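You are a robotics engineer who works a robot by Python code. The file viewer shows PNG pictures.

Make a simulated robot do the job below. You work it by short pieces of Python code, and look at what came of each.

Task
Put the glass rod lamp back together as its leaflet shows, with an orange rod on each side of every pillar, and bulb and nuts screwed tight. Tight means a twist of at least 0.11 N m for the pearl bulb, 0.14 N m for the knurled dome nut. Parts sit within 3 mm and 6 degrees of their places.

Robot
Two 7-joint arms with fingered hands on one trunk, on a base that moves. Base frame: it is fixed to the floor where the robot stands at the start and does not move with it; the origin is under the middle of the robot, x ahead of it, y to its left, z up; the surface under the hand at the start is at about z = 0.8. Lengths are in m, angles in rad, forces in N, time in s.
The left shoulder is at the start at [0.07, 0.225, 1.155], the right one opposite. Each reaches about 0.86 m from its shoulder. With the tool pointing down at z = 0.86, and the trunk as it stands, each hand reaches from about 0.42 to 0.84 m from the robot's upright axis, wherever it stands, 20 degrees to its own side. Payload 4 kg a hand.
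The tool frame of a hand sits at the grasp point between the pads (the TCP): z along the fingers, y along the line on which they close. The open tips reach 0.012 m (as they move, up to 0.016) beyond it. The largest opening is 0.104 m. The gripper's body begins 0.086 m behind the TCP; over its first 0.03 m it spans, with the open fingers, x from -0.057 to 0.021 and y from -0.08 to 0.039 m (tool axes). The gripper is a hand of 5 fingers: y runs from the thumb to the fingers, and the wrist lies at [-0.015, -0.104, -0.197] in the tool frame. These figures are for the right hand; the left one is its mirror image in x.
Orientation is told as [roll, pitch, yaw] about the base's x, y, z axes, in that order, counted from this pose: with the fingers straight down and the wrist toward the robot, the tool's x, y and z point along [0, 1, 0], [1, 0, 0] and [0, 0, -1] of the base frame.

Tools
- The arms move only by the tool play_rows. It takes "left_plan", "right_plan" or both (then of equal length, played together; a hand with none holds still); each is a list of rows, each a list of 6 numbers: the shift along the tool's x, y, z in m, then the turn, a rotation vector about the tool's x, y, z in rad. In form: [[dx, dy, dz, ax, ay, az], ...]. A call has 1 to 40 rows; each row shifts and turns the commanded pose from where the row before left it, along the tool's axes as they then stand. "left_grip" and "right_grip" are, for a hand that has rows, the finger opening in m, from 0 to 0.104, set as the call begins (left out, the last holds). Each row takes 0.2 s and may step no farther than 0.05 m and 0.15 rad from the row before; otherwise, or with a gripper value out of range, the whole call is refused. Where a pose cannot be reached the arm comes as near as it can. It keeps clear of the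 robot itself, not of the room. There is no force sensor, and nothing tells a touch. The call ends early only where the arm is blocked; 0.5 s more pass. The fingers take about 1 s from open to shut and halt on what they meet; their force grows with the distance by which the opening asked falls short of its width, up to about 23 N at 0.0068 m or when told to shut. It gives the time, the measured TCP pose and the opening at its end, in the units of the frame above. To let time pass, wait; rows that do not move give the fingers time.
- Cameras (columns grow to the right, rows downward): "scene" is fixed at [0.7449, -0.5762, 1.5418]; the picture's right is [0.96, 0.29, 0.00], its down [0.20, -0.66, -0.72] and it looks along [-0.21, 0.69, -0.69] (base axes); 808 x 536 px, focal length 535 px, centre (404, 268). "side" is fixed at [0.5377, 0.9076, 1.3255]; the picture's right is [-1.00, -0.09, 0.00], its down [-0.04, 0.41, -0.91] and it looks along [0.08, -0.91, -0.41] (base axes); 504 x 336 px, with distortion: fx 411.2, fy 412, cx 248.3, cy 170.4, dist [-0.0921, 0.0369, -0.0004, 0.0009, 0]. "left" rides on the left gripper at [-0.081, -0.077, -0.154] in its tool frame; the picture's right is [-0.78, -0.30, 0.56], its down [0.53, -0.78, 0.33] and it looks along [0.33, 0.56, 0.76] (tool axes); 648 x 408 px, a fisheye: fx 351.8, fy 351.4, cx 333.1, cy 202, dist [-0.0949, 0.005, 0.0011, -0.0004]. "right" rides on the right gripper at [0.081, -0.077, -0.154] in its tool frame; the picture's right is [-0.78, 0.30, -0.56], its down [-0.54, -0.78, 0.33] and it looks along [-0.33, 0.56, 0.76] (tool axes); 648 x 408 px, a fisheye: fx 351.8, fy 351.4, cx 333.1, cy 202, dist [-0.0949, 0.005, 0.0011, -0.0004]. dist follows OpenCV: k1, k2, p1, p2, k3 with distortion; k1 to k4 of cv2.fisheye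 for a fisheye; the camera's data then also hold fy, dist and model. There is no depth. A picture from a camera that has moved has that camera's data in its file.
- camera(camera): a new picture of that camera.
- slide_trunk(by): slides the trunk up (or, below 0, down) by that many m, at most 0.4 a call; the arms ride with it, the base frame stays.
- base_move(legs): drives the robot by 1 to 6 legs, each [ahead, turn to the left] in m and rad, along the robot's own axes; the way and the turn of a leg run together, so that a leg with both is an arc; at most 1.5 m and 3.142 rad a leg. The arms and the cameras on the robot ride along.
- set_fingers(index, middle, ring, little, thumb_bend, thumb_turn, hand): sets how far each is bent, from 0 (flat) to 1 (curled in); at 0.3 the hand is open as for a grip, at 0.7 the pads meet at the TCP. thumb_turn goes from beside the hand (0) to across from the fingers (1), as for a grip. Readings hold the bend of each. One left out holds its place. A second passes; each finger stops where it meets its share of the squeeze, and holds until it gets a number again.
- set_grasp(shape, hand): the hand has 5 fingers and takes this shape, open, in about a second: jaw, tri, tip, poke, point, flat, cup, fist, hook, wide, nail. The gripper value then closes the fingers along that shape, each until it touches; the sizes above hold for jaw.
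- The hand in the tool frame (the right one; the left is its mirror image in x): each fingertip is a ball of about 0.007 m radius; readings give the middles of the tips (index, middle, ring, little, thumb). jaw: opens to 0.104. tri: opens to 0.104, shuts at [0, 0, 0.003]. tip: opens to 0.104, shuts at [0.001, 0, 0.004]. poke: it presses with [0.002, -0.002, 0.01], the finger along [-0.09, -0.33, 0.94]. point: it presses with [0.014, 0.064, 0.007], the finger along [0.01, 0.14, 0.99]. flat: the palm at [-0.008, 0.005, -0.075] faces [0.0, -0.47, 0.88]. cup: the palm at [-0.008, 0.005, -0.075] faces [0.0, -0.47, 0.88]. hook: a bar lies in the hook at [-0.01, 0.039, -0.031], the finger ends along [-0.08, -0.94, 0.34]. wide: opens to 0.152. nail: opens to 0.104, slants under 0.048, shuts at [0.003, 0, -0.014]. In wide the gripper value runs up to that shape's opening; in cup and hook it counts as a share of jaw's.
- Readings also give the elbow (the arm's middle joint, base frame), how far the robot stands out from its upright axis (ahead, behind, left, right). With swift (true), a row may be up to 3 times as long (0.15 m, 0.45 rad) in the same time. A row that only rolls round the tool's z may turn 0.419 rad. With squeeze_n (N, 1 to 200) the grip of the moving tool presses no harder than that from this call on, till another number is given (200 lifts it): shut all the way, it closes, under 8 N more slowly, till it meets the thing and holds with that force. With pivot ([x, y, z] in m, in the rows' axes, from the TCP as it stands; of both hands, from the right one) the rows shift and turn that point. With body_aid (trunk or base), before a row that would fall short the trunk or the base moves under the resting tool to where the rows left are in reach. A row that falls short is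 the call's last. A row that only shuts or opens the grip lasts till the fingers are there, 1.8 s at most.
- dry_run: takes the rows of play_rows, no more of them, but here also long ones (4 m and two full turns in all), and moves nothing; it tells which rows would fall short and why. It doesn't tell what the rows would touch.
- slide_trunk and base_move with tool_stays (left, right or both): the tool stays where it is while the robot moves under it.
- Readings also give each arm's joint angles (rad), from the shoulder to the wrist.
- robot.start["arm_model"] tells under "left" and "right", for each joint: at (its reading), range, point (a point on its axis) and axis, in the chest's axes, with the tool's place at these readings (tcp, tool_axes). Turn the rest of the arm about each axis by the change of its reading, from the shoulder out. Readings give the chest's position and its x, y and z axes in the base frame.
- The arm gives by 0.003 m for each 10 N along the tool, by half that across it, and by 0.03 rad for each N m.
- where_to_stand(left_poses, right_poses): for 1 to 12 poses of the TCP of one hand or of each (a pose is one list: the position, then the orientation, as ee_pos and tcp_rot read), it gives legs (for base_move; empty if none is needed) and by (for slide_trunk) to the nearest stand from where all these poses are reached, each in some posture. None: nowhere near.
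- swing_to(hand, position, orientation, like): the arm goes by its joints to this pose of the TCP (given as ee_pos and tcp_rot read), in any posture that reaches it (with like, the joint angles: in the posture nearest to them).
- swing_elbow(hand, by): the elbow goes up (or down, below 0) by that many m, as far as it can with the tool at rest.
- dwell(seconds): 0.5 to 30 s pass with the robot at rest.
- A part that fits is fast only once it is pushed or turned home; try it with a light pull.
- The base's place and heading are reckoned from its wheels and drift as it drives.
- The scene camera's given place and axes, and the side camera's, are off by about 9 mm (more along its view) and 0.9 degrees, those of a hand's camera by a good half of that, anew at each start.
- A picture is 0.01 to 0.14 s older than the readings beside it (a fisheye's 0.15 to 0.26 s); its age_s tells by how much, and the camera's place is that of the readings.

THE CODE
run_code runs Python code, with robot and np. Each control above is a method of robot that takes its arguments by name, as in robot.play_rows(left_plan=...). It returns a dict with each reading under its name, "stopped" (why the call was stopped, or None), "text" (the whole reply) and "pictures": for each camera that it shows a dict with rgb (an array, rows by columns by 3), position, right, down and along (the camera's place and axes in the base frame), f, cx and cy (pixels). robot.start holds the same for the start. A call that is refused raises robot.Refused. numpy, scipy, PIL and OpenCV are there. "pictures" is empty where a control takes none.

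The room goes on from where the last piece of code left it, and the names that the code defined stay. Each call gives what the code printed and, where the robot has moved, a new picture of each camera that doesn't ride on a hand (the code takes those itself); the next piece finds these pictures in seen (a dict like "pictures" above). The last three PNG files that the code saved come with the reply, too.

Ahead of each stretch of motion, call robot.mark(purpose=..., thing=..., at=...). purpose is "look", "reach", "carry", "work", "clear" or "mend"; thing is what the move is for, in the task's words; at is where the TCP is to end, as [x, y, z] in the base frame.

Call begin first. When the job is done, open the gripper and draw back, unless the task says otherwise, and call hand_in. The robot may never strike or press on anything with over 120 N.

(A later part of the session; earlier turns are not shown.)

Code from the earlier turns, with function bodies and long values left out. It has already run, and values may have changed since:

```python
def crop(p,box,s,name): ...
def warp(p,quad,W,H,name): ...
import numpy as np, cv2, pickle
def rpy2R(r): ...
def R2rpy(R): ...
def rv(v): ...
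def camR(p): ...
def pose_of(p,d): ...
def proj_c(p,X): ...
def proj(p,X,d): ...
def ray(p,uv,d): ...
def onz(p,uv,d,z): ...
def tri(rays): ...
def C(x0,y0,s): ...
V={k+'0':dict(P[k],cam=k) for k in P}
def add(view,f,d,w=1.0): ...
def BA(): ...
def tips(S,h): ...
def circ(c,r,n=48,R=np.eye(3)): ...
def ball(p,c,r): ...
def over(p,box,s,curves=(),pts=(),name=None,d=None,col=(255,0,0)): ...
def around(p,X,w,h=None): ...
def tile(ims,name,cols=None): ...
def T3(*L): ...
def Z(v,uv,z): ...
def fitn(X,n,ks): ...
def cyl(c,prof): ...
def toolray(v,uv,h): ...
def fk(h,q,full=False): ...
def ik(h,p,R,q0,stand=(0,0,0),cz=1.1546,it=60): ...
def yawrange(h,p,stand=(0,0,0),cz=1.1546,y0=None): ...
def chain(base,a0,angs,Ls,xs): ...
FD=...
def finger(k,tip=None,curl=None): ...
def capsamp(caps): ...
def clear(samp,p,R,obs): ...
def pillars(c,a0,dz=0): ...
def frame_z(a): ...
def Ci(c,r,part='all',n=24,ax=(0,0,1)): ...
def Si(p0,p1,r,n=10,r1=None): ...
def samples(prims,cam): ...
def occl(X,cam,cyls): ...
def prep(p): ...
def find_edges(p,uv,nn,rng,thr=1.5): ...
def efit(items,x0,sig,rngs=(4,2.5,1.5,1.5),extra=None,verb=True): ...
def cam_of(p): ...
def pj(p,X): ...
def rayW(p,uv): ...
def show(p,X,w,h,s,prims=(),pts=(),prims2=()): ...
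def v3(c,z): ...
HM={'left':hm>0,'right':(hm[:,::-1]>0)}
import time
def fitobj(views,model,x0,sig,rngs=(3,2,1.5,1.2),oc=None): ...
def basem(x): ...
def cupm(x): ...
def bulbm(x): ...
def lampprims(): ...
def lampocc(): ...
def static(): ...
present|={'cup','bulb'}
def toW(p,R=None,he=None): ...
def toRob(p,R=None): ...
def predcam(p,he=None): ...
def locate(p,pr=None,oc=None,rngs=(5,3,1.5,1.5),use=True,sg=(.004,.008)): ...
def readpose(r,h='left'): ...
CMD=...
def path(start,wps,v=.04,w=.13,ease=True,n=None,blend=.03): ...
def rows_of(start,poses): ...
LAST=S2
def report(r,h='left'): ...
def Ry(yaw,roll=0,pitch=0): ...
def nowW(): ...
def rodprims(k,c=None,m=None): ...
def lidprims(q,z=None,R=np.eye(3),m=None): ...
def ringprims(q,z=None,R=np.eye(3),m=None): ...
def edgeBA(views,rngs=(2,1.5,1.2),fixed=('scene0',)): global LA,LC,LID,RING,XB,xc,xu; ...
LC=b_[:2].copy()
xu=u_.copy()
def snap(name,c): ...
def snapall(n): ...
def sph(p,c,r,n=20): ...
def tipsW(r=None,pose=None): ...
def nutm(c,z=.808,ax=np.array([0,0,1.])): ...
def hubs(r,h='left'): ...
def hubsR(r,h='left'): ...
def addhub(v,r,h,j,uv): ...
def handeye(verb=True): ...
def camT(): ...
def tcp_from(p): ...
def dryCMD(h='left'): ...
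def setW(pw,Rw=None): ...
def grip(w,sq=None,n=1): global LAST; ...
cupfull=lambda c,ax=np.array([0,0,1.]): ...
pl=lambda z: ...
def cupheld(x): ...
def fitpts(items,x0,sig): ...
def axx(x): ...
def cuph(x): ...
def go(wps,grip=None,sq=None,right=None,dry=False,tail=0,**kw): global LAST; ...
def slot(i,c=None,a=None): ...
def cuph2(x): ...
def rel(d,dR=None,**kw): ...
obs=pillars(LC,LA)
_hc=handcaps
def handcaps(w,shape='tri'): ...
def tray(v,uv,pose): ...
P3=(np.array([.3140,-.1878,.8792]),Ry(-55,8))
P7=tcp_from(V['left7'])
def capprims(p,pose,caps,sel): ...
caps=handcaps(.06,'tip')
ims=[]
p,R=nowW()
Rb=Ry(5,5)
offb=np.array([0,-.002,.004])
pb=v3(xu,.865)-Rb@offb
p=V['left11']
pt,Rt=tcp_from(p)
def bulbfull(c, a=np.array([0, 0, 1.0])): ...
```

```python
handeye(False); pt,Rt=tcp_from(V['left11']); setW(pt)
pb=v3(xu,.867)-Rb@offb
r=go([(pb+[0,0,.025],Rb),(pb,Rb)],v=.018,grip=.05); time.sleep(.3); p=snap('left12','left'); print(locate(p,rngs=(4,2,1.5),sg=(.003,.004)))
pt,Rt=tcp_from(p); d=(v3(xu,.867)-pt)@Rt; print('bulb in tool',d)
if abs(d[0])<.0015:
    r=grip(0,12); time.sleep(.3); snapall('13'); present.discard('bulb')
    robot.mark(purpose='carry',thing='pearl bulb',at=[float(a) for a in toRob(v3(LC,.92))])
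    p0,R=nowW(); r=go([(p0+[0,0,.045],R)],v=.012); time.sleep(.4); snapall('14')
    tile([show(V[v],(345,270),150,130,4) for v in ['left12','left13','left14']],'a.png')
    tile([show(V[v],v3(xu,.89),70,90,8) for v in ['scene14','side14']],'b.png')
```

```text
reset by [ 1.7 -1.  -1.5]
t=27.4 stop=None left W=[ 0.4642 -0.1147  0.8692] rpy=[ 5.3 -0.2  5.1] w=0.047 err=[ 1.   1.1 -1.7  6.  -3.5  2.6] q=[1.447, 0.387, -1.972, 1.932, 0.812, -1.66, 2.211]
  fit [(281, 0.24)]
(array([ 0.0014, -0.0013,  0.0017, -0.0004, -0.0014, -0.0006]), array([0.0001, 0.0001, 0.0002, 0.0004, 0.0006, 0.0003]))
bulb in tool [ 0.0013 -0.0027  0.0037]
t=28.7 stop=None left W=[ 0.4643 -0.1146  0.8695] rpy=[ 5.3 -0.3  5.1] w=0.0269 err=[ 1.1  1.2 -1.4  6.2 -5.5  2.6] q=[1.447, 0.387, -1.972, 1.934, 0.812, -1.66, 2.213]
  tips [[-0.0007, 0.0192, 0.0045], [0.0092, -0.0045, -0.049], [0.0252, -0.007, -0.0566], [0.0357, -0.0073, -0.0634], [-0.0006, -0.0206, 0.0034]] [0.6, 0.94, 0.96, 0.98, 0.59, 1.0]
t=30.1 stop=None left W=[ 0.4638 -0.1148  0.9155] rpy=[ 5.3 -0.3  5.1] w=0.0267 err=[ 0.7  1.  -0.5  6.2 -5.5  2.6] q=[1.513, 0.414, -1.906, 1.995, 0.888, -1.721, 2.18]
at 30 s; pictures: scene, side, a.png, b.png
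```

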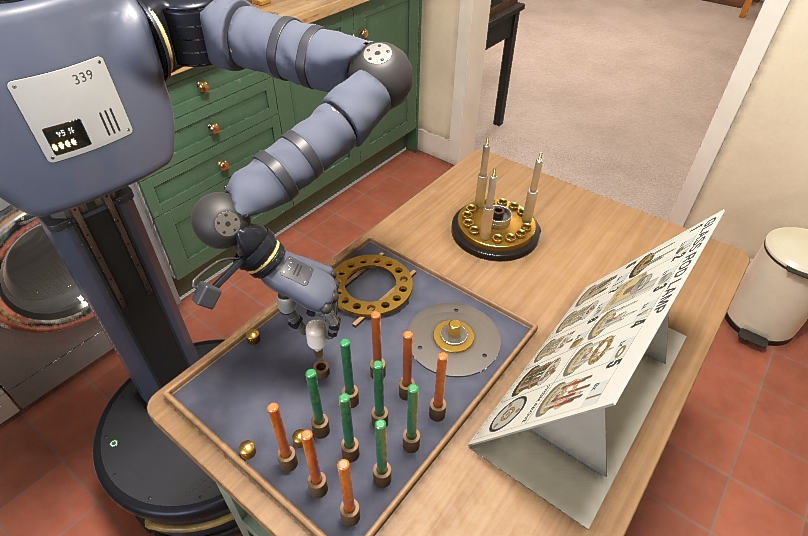

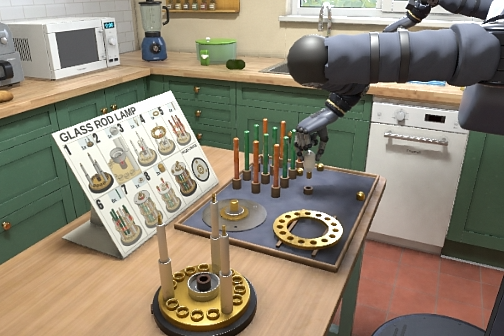

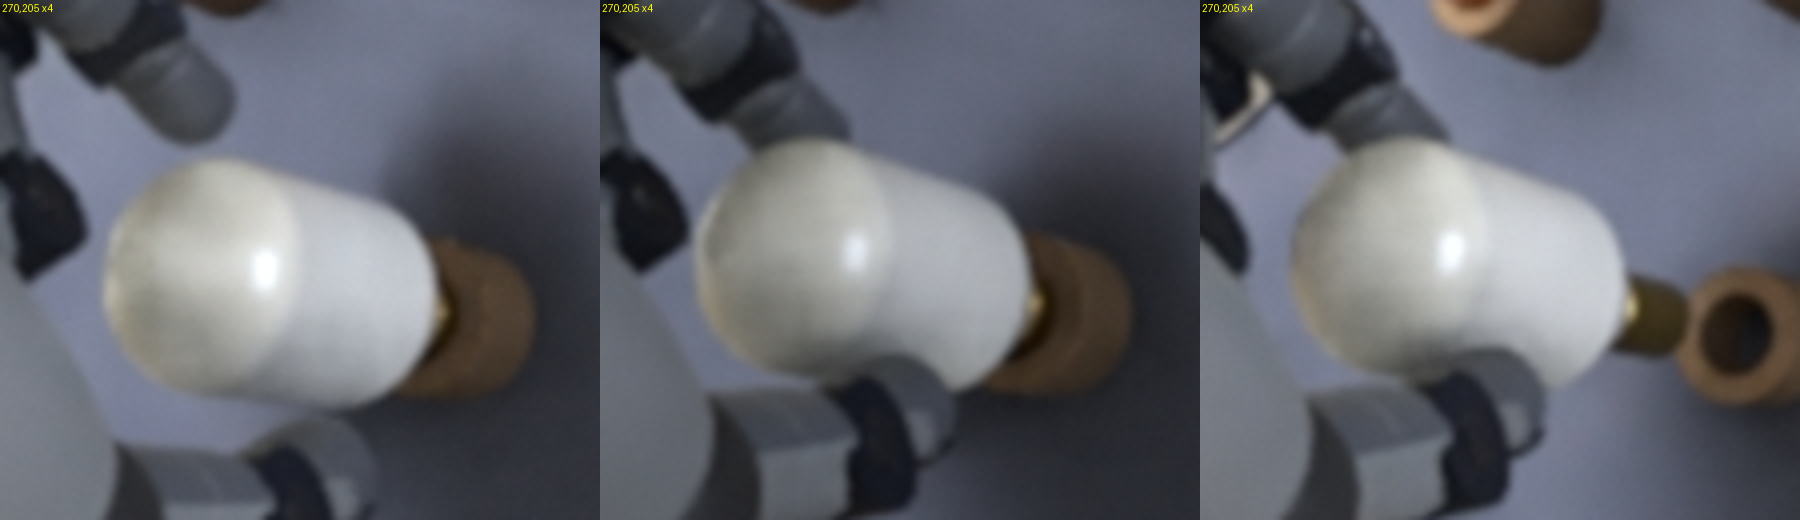

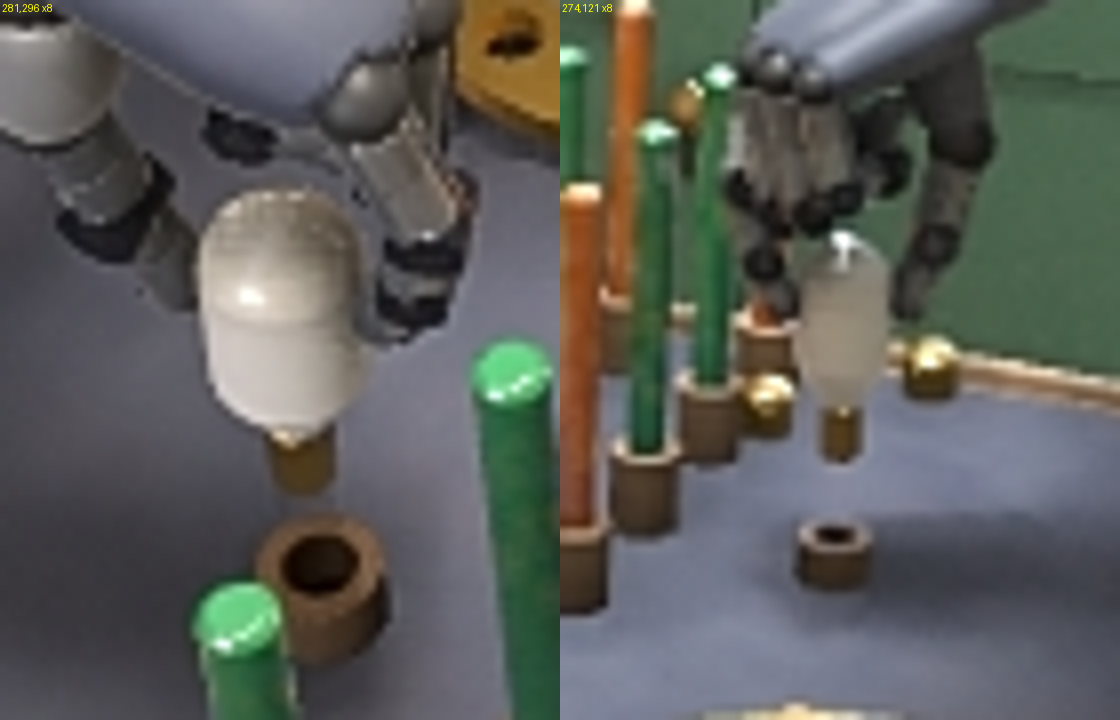

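```python
p=V['left14']; m=HM['left'].astype(np.uint8).copy(); cv2.fillPoly(m,[np.array([[290,230],[380,245],[400,300],[360,320],[290,300]])],1); p['mask']=m>0
print(locate(p,rngs=(4,2,1.5),sg=(.003,.004))); pt,Rt=tcp_from(p)
def bulbh(x):
    a=axx(x); c=x[:3]
    return [Si(c-.002*a,c-.026*a,.016,8),Ci(c,.016,'near',8,a),Si(c-.054*a,c-.065*a,x[5],4),Ci(c+x[6]*a,x[5],'near',6,a)]
V['tmp']=dict(p,mask=None)
x,sd=fitobj(['tmp','side14','scene14'],bulbh,[*(pt+Rt@[.0005,-.0007,-.004]),0.03,0,.0063,-.067],[.002]*3+[.04]*2+[.001,.003],rngs=(3,2,1.5,1.2)); print(x,sd)
BT=((x[:3]-pt)@Rt,axx(x)@Rt); print('in tool',BT,'tilt',np.degrees(np.arccos(axx(x)[2])))
tile([show(V['tmp'],x[:3]-[0,0,.02],130,130,5,bulbh(x)),show(V['scene14'],x[:3]-[0,0,.025],65,65,10,bulbh(x)),show(V['side14'],x[:3]-[0,0,.025],50,50,13,bulbh(x))],'a.png')
```

```text
fit [(311, 0.25)]
(array([ 0.001 , -0.0011, -0.0017, -0.0023, -0.0013, -0.0003]), array([0.0001, 0.0001, 0.0001, 0.0004, 0.0005, 0.0003]))
  fit [(22, 0.16), (28, 0.25), (28, 0.31)]
[ 0.4635 -0.115   0.9145  0.0379  0.0179  0.0062 -0.0658] [0.0001 0.0002 0.0004 0.0041 0.0062 0.0001 0.0008]
in tool (array([ 0.0022,  0.0004, -0.0011]), array([ 0.1038,  0.0454, -0.9936])) tilt 2.4019546204494246
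at 30 s; pictures: a.png
```

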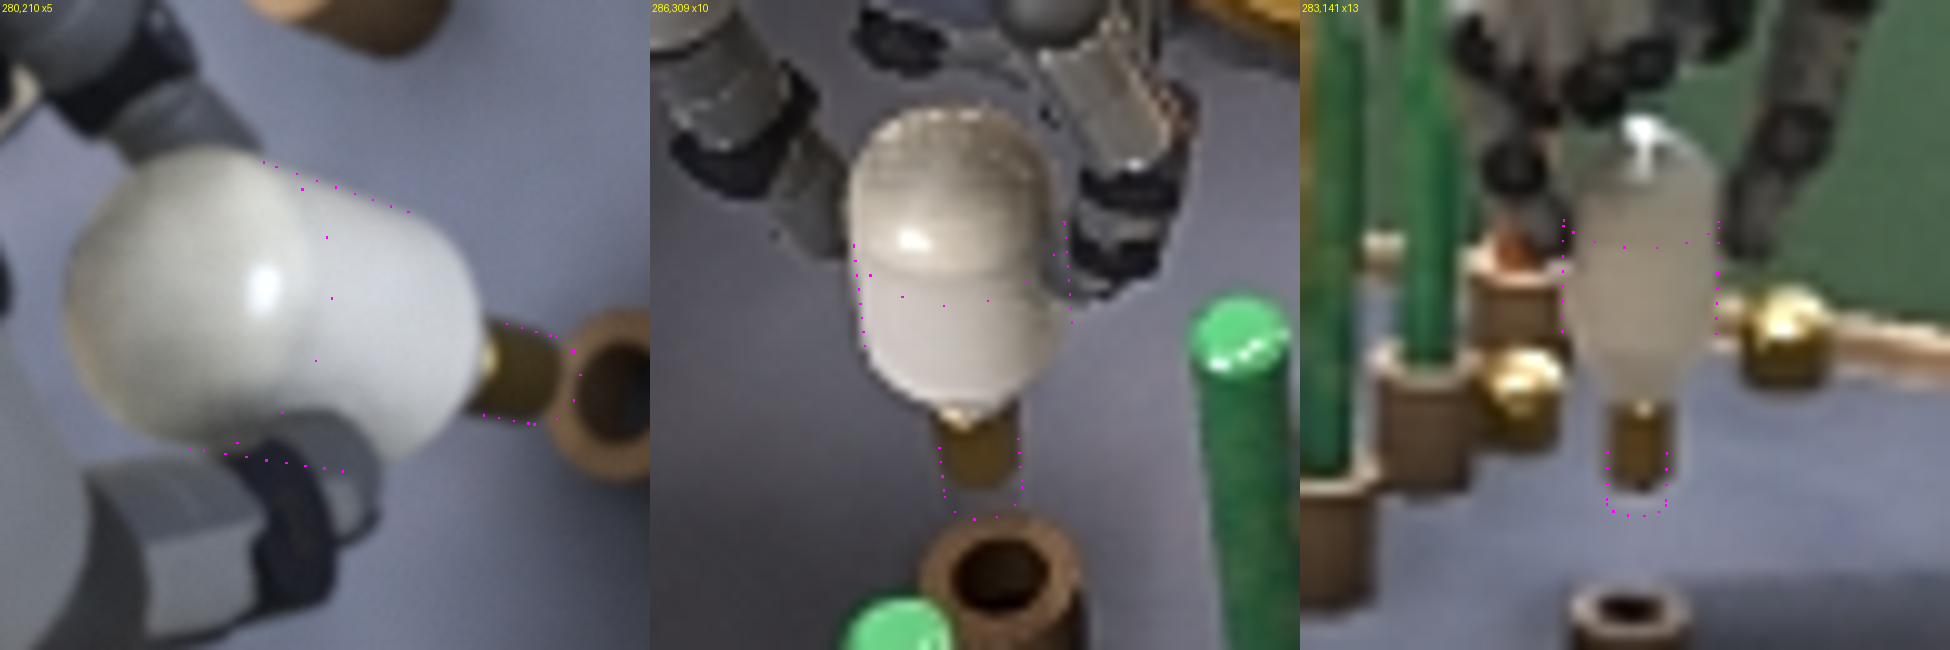

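```python
def bulbh(x):
    a=axx(x); c=x[:3]; rs_,L_=(x[5],x[6]) if len(x)>5 else BD
    return [Si(c-.002*a,c-.026*a,.016,8),Ci(c,.016,'near',8,a),Si(c-.054*a,c-.064*a,rs_,4),Ci(c+L_*a,rs_,'near',6,a)]
x0=x.copy(); x0[2]+=.005
x,sd=fitobj(['tmp','side14','scene14'],bulbh,x0,[.002]*3+[.04]*2+[.001,.002],rngs=(2,1.5,1.2)); print(x,sd); BD=x[5:7].copy()
BT=((x[:3]-pt)@Rt,axx(x)@Rt); print('in tool',BT,'tilt',np.degrees(np.arccos(axx(x)[2])),'bottom',x[:3]+BD[1]*axx(x))
tile([show(V['tmp'],x[:3]-[0,0,.02],130,130,4,bulbh(x)),show(V['scene14'],x[:3]-[0,0,.025],65,65,8,bulbh(x)),show(V['side14'],x[:3]-[0,0,.025],52,52,10,bulbh(x))],'a.png')
```

```text
fit [(30, 0.19), (32, 0.22), (33, 0.31)]
[ 0.4638 -0.115   0.9189  0.041   0.0172  0.0063 -0.0647] [0.0002 0.0002 0.0004 0.0037 0.0051 0.0001 0.0006]
in tool (array([ 0.0025,  0.0007, -0.0054]), array([ 0.1028,  0.0483, -0.9935])) tilt 2.5444224563230633 bottom [ 0.4611 -0.1161  0.8543]
at 30 s; pictures: a.png
```

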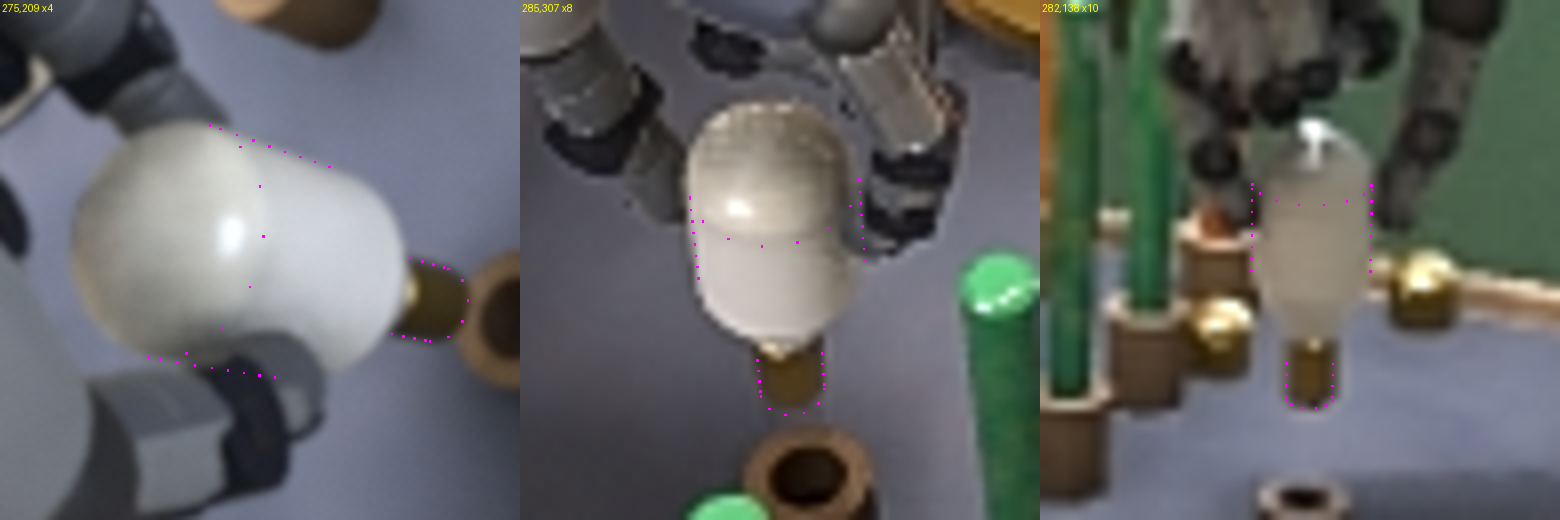

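```python
def alignR(a_t,yaw):
    R=Ry(yaw); a=R@a_t; v=np.cross(a,[0,0,1.]); n=np.linalg.norm(v)
    return rv(v/n*np.arcsin(min(n,1)))@R if n>1e-9 else R
def objpose(pt_t,a_t,pw,yaw):
    R=alignR(a_t,yaw); return np.array(pw)-R@pt_t,R
bb=BT[0]+BD[1]*BT[1]
sps=[capsamp(handcaps(w,'tip')) for w in (.026,.040)]
for zb in (.872,.863,.846):
    cl=[min(clear(sp,*objpose(bb,BT[1],v3(LC,zb),yaw),obs) for sp in sps) for yaw in range(-60,60,4)]
    print(zb,min(cl),-60+4*int(np.argmin([c[0] for c in cl])),[int(1000*c[0]) for c in cl[::2]])
handeye(False); pt,Rt=tcp_from(V['left14']); print(pt,nowW()[0],toW(readpose(LAST)[0]))
Y0=110
wp=[([.46,-.10,1.0],Rb),([.56,.16,1.09],Ry(55,5)),objpose(bb,BT[1],v3(LC,1.01),Y0),(*objpose(bb,BT[1],v3(LC,.875),Y0),.03)]
go(wp,dry=True)
go(wp[:3]+[objpose(bb,BT[1],v3(LC,.86),Y0)]+[objpose(bb,BT[1],v3(LC,.86),y) for y in range(Y0-30,-101,-30)],dry=True,v=.05,w=.4) if False else None
poses=path(CMD['left'],[toRob(*q[:2]) for q in wp[:3]+[objpose(bb,BT[1],v3(LC,.86),Y0)]+[objpose(bb,BT[1],v3(LC,.86),y) for y in range(Y0-30,-101,-30)]],v=.06,w=.25)
print(len(poses),robot.dry_run(left_plan=rows_of(CMD['left'],poses))['text'][:300])
```

```text
0.872 (-0.0011, 't1', 'B') -60 [-1, 0, 4, 8, 14, 19, 21, 20, 18, 15, 13, 12, 7, 3, 0]
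0.863 (-0.0012, 't1', 'A') -60 [-1, 0, 4, 8, 14, 18, 20, 20, 17, 15, 13, 10, 5, 1, 0]
0.846 (-0.0021, 't1', 'A') 52 [-1, 0, 4, 8, 13, 14, 14, 14, 15, 15, 12, 7, 2, -1, -2]
[ 0.4634 -0.1164  0.9132] [ 0.4642 -0.1156  0.9159] [ 0.4649 -0.1146  0.9154]
23 rows every row is in reach
29 every row is in reach
left fingertips at the last pose, as now bent (base frame): [[0.67, 0.316, 0.914], [0.677, 0.34, 0.977], [0.692, 0.341, 0.984], [0.704, 0.339, 0.991], [0.677, 0.356, 0.914]]
at 30 s; pictures: scene, side
```

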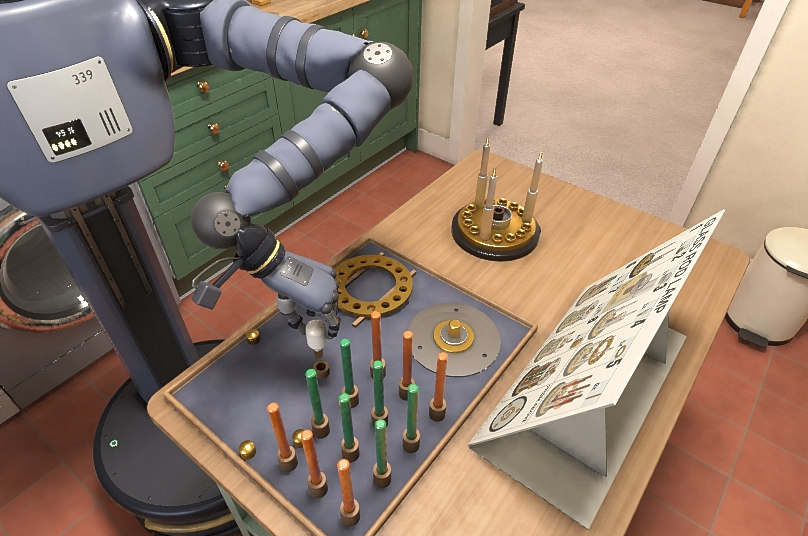

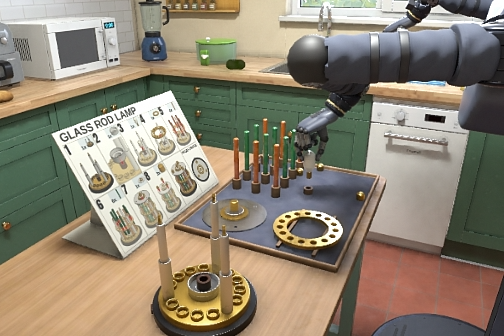

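```python
setW((pt+toW(readpose(LAST)[0]))/2)
Y0=42
wp=[([.46,-.10,1.0],Rb),([.56,.16,1.08],Ry(25,5)),objpose(bb,BT[1],v3(LC,1.0),Y0),(*objpose(bb,BT[1],v3(LC,.874),Y0),.03)]
r=go(wp); time.sleep(.4); snapall('15')
MB=m>0
def meas_bulb(n,rngs=(3,2,1.5,1.2),vis=True):
    global pt,Rt
    p=V['left'+n]; p['mask']=MB; locate(p,rngs=(5,3,2,1.5),sg=(.003,.003)); pt,Rt=tcp_from(p); V['tmp']=dict(p,mask=None)
    a=Rt@BT[1]; oc=lampocc()
    x,sd=fitobj(['tmp','side'+n,'scene'+n],bulbh,[*(pt+Rt@BT[0]),a[0]/a[2],a[1]/a[2]],[.001]*3+[.02]*2,rngs=rngs,oc=oc)
    b=x[:3]+BD[1]*axx(x); print('TCP',pt,np.degrees(R2rpy(Rt)),'in tool',(x[:3]-pt)@Rt,axx(x)@Rt); print('tilt',np.degrees(x[3:5]),'bottom-lamp',b[:2]-LC,'z',b[2],'shoulder',x[:3]-v3(LC,0))
    if vis: tile([show(V['tmp'],x[:3]-[0,0,.03],170,170,3.5,lampprims(),prims2=bulbh(x)),show(V['scene'+n],x[:3]-[0,0,.025],75,75,8,prims2=bulbh(x)),show(V['side'+n],x[:3]-[0,0,.025],75,75,8,prims2=bulbh(x))],'a.png')
    return x,b
x,b=meas_bulb('15')
```

```text
reset by [-0.1  0.1 -1.6]
t=34.7 stop=None left W=[0.671  0.3406 0.9349] rpy=[ 5.8 -3.  41.9] w=0.0267 err=[ 0.1 -0.4  1.9  1.4 -3.9  0.2] q=[1.604, 1.447, -1.937, 1.707, 0.798, -1.328, 1.641]
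  fit [(133, 0.27)]
  fit [(23, 0.17), (32, 0.32), (26, 0.28)]
TCP [0.6704 0.341  0.9344] [ 5.7974 -3.0124 42.049 ] in tool [ 0.0012  0.0003 -0.0057] [ 0.1094  0.0624 -0.992 ]
tilt [0.0865 0.7463] bottom-lamp [-0.0001 -0.0021] z 0.8755319007824502 shoulder [ 0.     -0.0013  0.9402]
at 35 s; pictures: scene, side, a.png
```

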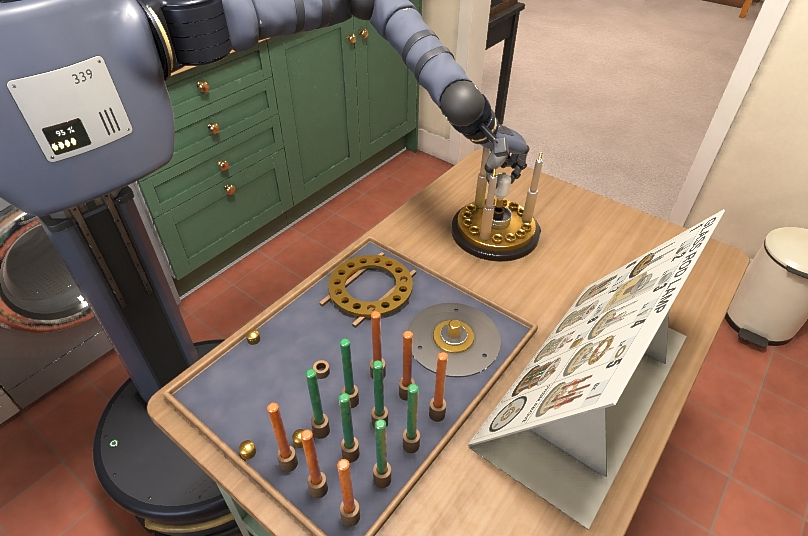

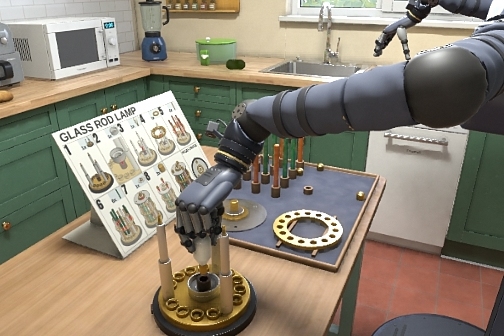

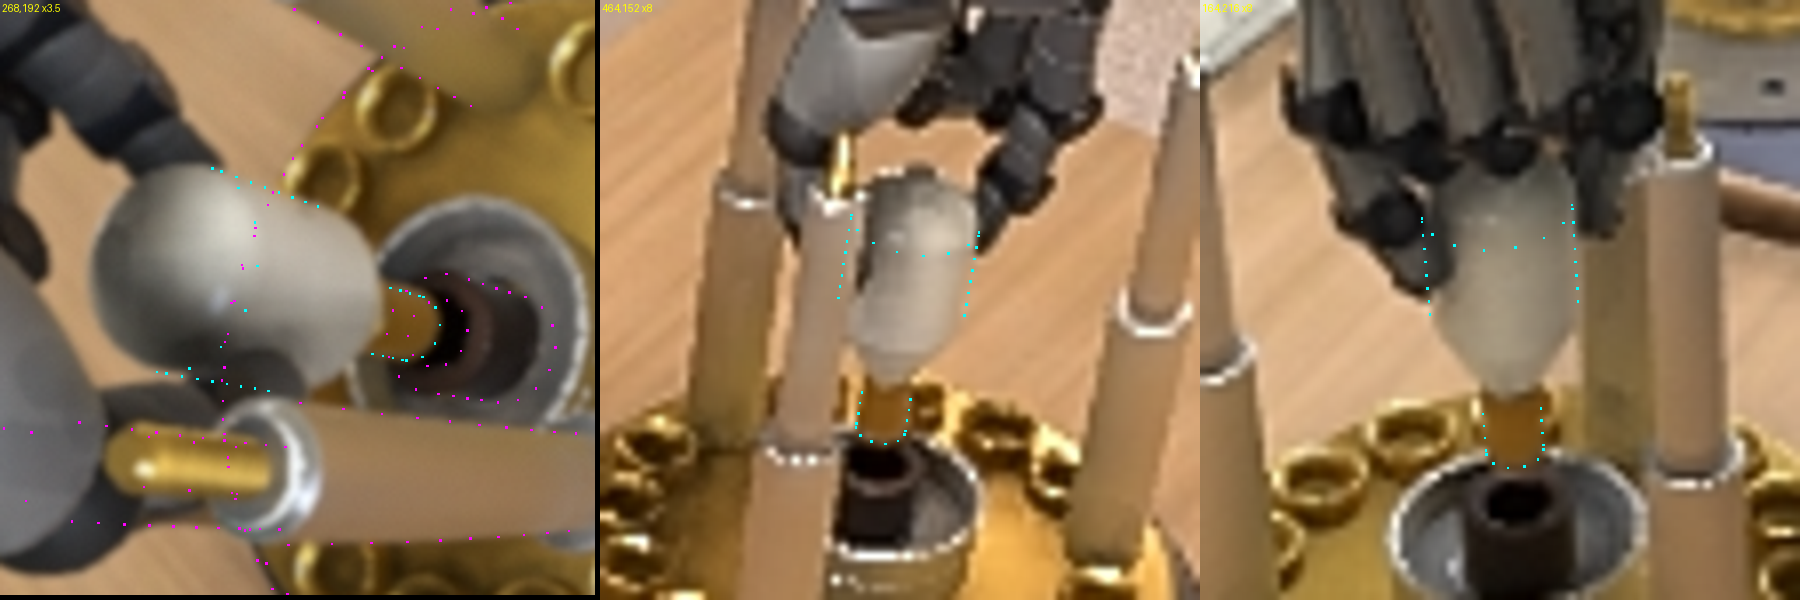

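```python
p,R=nowW(); d=np.array([.0002,.0018,0])
r=go([(p+d+[0,0,-.008],R),(p+d+[0,0,-.0155],R,.004)],v=.005); time.sleep(.4); snapall('16')
BT=((x[:3]-pt)@Rt,axx(x)@Rt)
x,b=meas_bulb('16')
```

```text
t=36.3 stop=None left W=[0.6717 0.3447 0.92  ] rpy=[ 5.8 -3.  41.9] w=0.0267 err=[ 0.6  1.9  2.5  1.4 -3.9  0.2] q=[1.573, 1.436, -1.948, 1.688, 0.785, -1.293, 1.665]
  fit [(126, 0.25)]
  fit [(23, 0.29), (32, 0.26), (24, 0.28)]
TCP [0.6699 0.3432 0.9192] [ 5.8931 -3.1321 42.0285] in tool [ 0.0016  0.0007 -0.0058] [ 0.1359  0.067  -0.9885]
tilt [-0.7647  1.9122] bottom-lamp [ 0.0004 -0.0007] z 0.8605581597481138 shoulder [-0.0005  0.0015  0.9252]
at 36 s; pictures: scene, side, a.png
```

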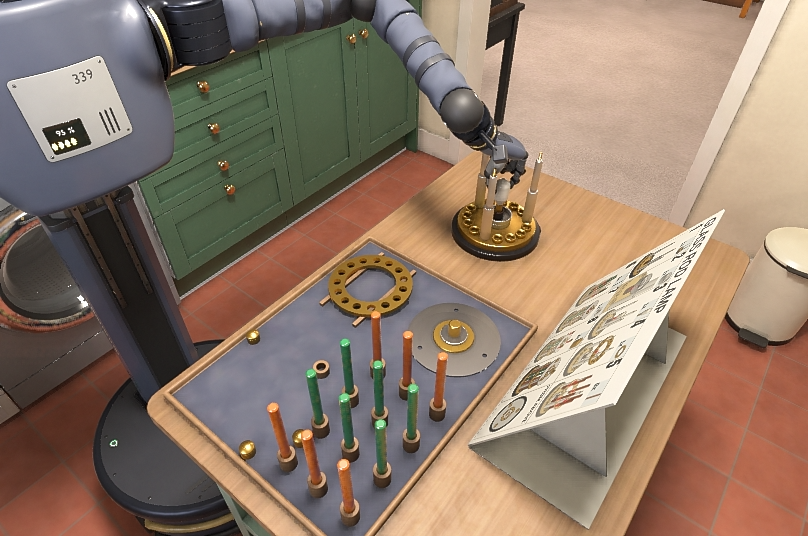

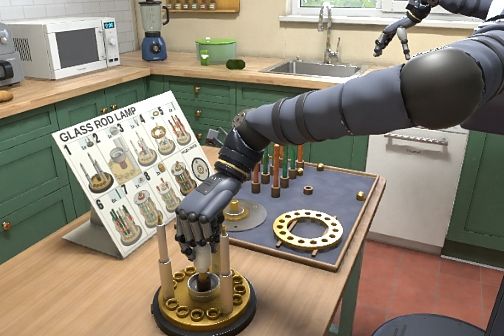

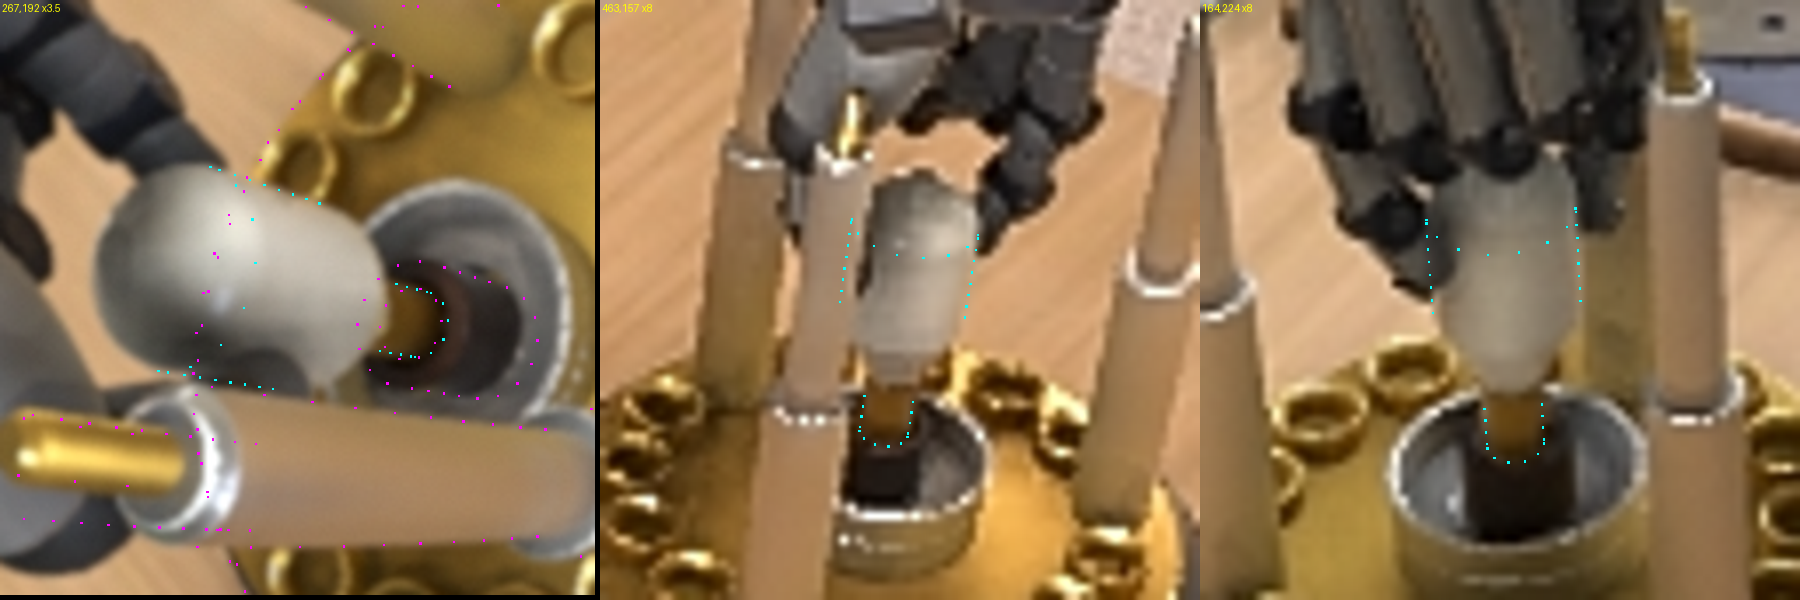

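```python
p,R=nowW(); d=np.array([.0004,-.0011,0])
r=go([(p+d+[0,0,-.004],R)],v=.002); time.sleep(.4); snapall('17')
BT=((x[:3]-pt)@Rt,axx(x)@Rt)
def bulbh(x):
    a=axx(x); c=x[:3]; rs_,L_=BD
    return [Si(c-.002*a,c-.026*a,.016,8),Ci(c,.016,'near',8,a),Si(c-.050*a,c-.054*a,rs_,3),Ci(c-.001*a,.0155,'all',1,a),Si(c-.038*a,c-.045*a,.0105,3,.0075)][:3]
x,b=meas_bulb('17')
```

```text
t=37.5 stop=None left W=[0.6698 0.3433 0.9166] rpy=[ 5.8 -3.  41.9] w=0.0265 err=[-1.7  1.6  3.1  1.4 -3.9  0.2] q=[1.562, 1.431, -1.951, 1.684, 0.782, -1.286, 1.677]
  fit [(122, 0.23)]
  fit [(25, 0.46), (25, 0.23), (17, 0.21)]
TCP [0.6702 0.3418 0.9154] [ 5.8294 -3.0803 41.9992] in tool [ 0.0002 -0.0014 -0.0067] [ 0.1595  0.0738 -0.9844]
tilt [-1.3915  3.2785] bottom-lamp [ 0.0008 -0.0062] z 0.8575055032742968 shoulder [-0.0008 -0.0025  0.9221]
at 37 s; pictures: scene, side, a.png
```

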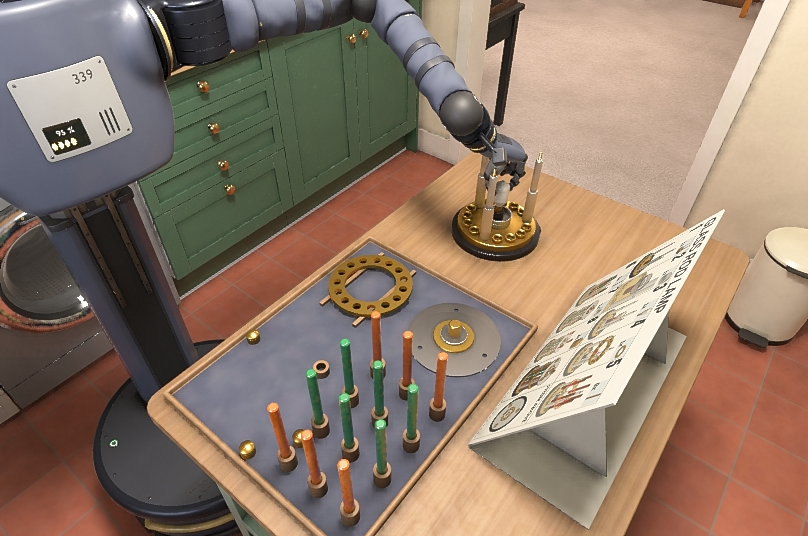

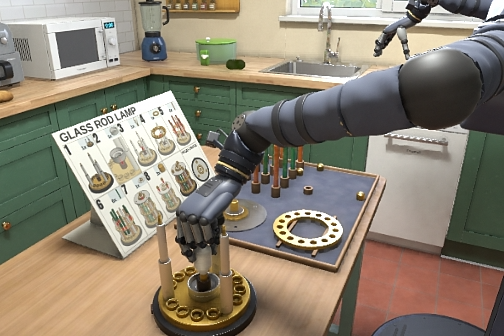

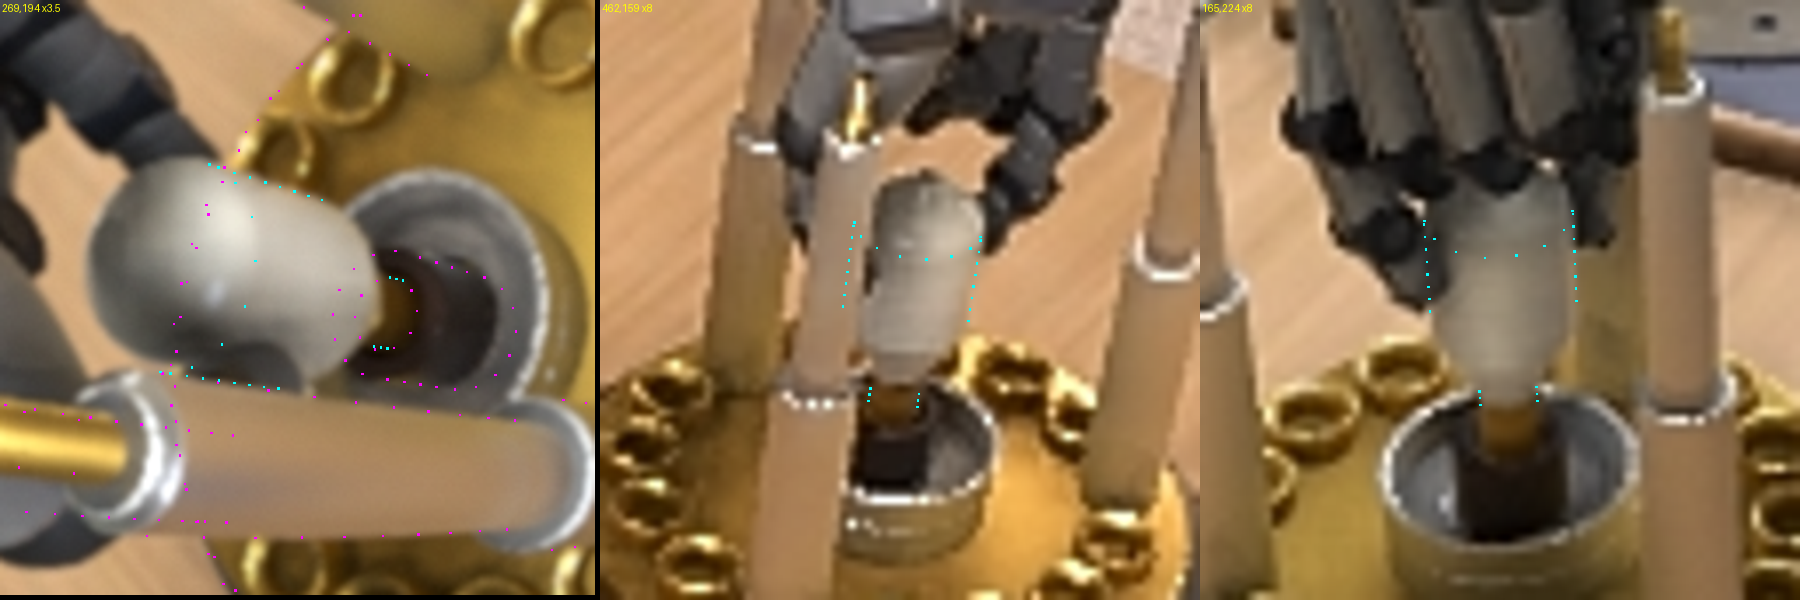

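```python
_samples=samples
def Rv(c,ax,prof): return ('r',np.array(c,float),np.array(ax,float),np.array(prof,float))   # prof rows: h, r, angle of normal above horizontal
def samples(prims,cam):
    a=[q for q in prims if q[0]!='r']; X,T=([],[])
    if a: x_,t_=_samples(a,cam); X.append(x_); T.append(t_)
    for q in prims:
        if q[0]!='r': continue
        _,c,ax,pf=q; v=cam-c; ch=v@ax; v=v-ch*ax; d=np.linalg.norm(v); v/=d; w=np.cross(ax,v)
        h,r_,an=pf.T; nr,nh=np.cos(an),np.sin(an); cs=np.clip((nr*r_+nh*(h-ch))/(nr*d),-1,1); sn=np.sqrt(1-cs**2)
        for sg in(1,-1):
            e=cs[:,None]*v+sg*sn[:,None]*w; P_=c+h[:,None]*ax+r_[:,None]*e; n=nr[:,None]*e+nh[:,None]*ax
            t=np.cross(n,P_-cam); X.append(P_); T.append(t/np.linalg.norm(t,axis=1)[:,None])
    return np.vstack(X),np.vstack(T)
def dome(r,H,amax,n=9,h0=0):
    an=np.radians(np.linspace(4,amax,n)); t=np.arctan(H/r*np.tan(an)); return np.c_[h0+H*np.sin(t),r*np.cos(t),an]
def bulbp(c,a,s):
    return [Rv(c,a,dome(s[0],s[1],38)),Si(c-.002*a,c-.024*a,s[0],8),Ci(c+s[2]*a,s[0]-.0003,'near',10,a)]
for v in ['left11','left12']: V[v+'n']=dict(V[v],mask=HM['left'])
s_,sd=fitobj(['left11n','left12n','scene2','side2','right2'],lambda s:bulbp(np.array([s[3],s[4],.874]),np.array([0,0,1.]),s),[.016,.014,-.028,*xu[:2]],[.001,.002,.003,.001,.001]); print(s_,sd); BS=s_[:3].copy()
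def bulbh(x): return bulbp(x[:3],axx(x),BS)
def meas_bulb(n,rngs=(3,2,1.5,1.2),vis=True,inbore=True,guess=None):
    global pt,Rt
    p=V['left'+n]; p['mask']=MB
    if 'cov' not in p: locate(p,rngs=(5,3,2,1.5),sg=(.003,.003))
    pt,Rt=tcp_from(p); V['tmp']=dict(p,mask=None)
    c=pt+Rt@np.array([.0015,.0005,-.0058]) if guess is None else v3(LC,guess)
    items=[(V[v],(lambda x,p=V[v]:(*cam_of(p),bulbh(x))),lampocc()) for v in ['tmp','side'+n,'scene'+n]]
    ex=(lambda x:((x[:3]-.062*axx(x))[:2]-LC)/.0003) if inbore else None
    x,sd=efit(items,[*c,0,0],[.0015]*3+[.03]*2,rngs,extra=ex)
    print('TCP',pt,np.round(np.degrees(R2rpy(Rt)),2),'in tool',(x[:3]-pt)@Rt,'tilt',np.round(np.degrees(x[3:5]),1),'shoulder',x[:3]-v3(LC,0))
    if vis: tile([show(V['tmp'],x[:3]-[0,0,.03],170,170,3,lampprims(),prims2=bulbh(x)),show(V['scene'+n],x[:3]-[0,0,.025],64,64,8,prims2=bulbh(x)),show(V['side'+n],x[:3]-[0,0,.025],64,64,8,prims2=bulbh(x))],'a.png')
    return x
meas_bulb('15',inbore=False,vis=False); meas_bulb('16',vis=False); x=meas_bulb('17')
```

```text
fit [(44, 0.11), (16, 0.16), (44, 0.16), (44, 0.2), (42, 0.21)]
[ 0.0158  0.0137 -0.0305  0.4612 -0.1157] [0.0001 0.0005 0.0003 0.0001 0.0001]
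  fit [(33, 0.27), (37, 0.46), (28, 0.36)]
TCP [0.6704 0.341  0.9344] [ 5.8  -3.01 42.05] in tool [-0.0004 -0.0008 -0.0058] tilt [ 1.2 -1.7] shoulder [ 0.0003 -0.0032  0.9401]
  fit [(35, 0.2), (39, 0.52), (24, 0.24)]
TCP [0.6699 0.3432 0.9192] [ 5.89 -3.13 42.03] in tool [ 0.0002 -0.0001 -0.005 ] tilt [-0.1 -0.1] shoulder [-0.0001 -0.      0.9241]
  fit [(30, 0.27), (39, 0.36), (25, 0.16)]
TCP [0.6702 0.3418 0.9154] [ 5.83 -3.08 42.  ] in tool [-0.001  -0.0012 -0.0064] tilt [ 0.1 -2.9] shoulder [ 0.0002 -0.0032  0.9216]
at 37 s; pictures: a.png
```

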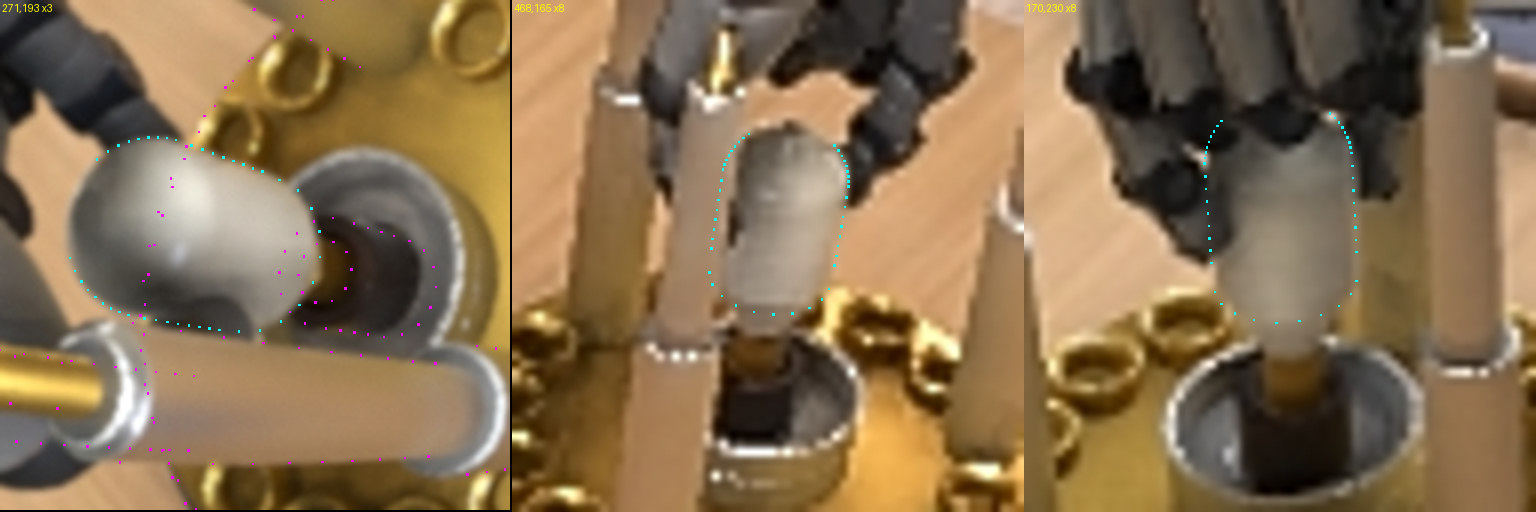

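```python
def shift(a,b,box):
    g=lambda p:cv2.GaussianBlur(cv2.cvtColor(p['rgb'],cv2.COLOR_RGB2GRAY).astype(np.float32),(0,0),.8)
    A_,B_=g(a),g(b); x0,y0,x1,y1=box; W_=np.array([[1,0,x0],[0,1,y0]],np.float32)
    try: cc,W_=cv2.findTransformECC(A_[y0:y1,x0:x1],B_,W_,cv2.MOTION_TRANSLATION,(3,60,1e-5),None,1)
    except Exception as e: return None
    return np.round(W_[:,2]-[x0,y0],2),round(cc,3)
bx=(288,232,335,292)
print(shift(V['left15'],V['left16'],bx),shift(V['left16'],V['left17'],bx))
p,R=nowW(); r=go([(p+[0,.0003,-.0035],R)],v=.002); time.sleep(.4); snapall('18')
print(shift(V['left17'],V['left18'],bx)); x=meas_bulb('18',vis=False)
tile([show(V[v],(345,270),140,110,3) for v in ['left15','left16','left17','left18']]+[show(V[v],v3(LC,.875),42,33,10) for v in ['side15','side16','side17','side18']],'a.png',4)
```

```text
(array([-0.07, -0.01]), 0.997) (array([0.17, 0.04]), 0.999)
t=38.1 stop=None left W=[0.6713 0.3437 0.9141] rpy=[ 5.8 -3.  42. ] w=0.0255 err=[-0.2  1.7  4.1  0.6 -4.6  2.1] q=[1.557, 1.428, -1.953, 1.679, 0.78, -1.279, 1.682]
(array([-0.31,  0.36]), 0.994)
  fit [(117, 0.24)]
  fit [(37, 0.29), (39, 0.3), (24, 0.28)]
TCP [0.6701 0.342  0.9143] [ 5.79 -3.07 42.02] in tool [ 0.0008 -0.0002 -0.0049] tilt [-0.4 -0.8] shoulder [-0.0004 -0.0008  0.9192]
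at 38 s; pictures: scene, side, a.png
```

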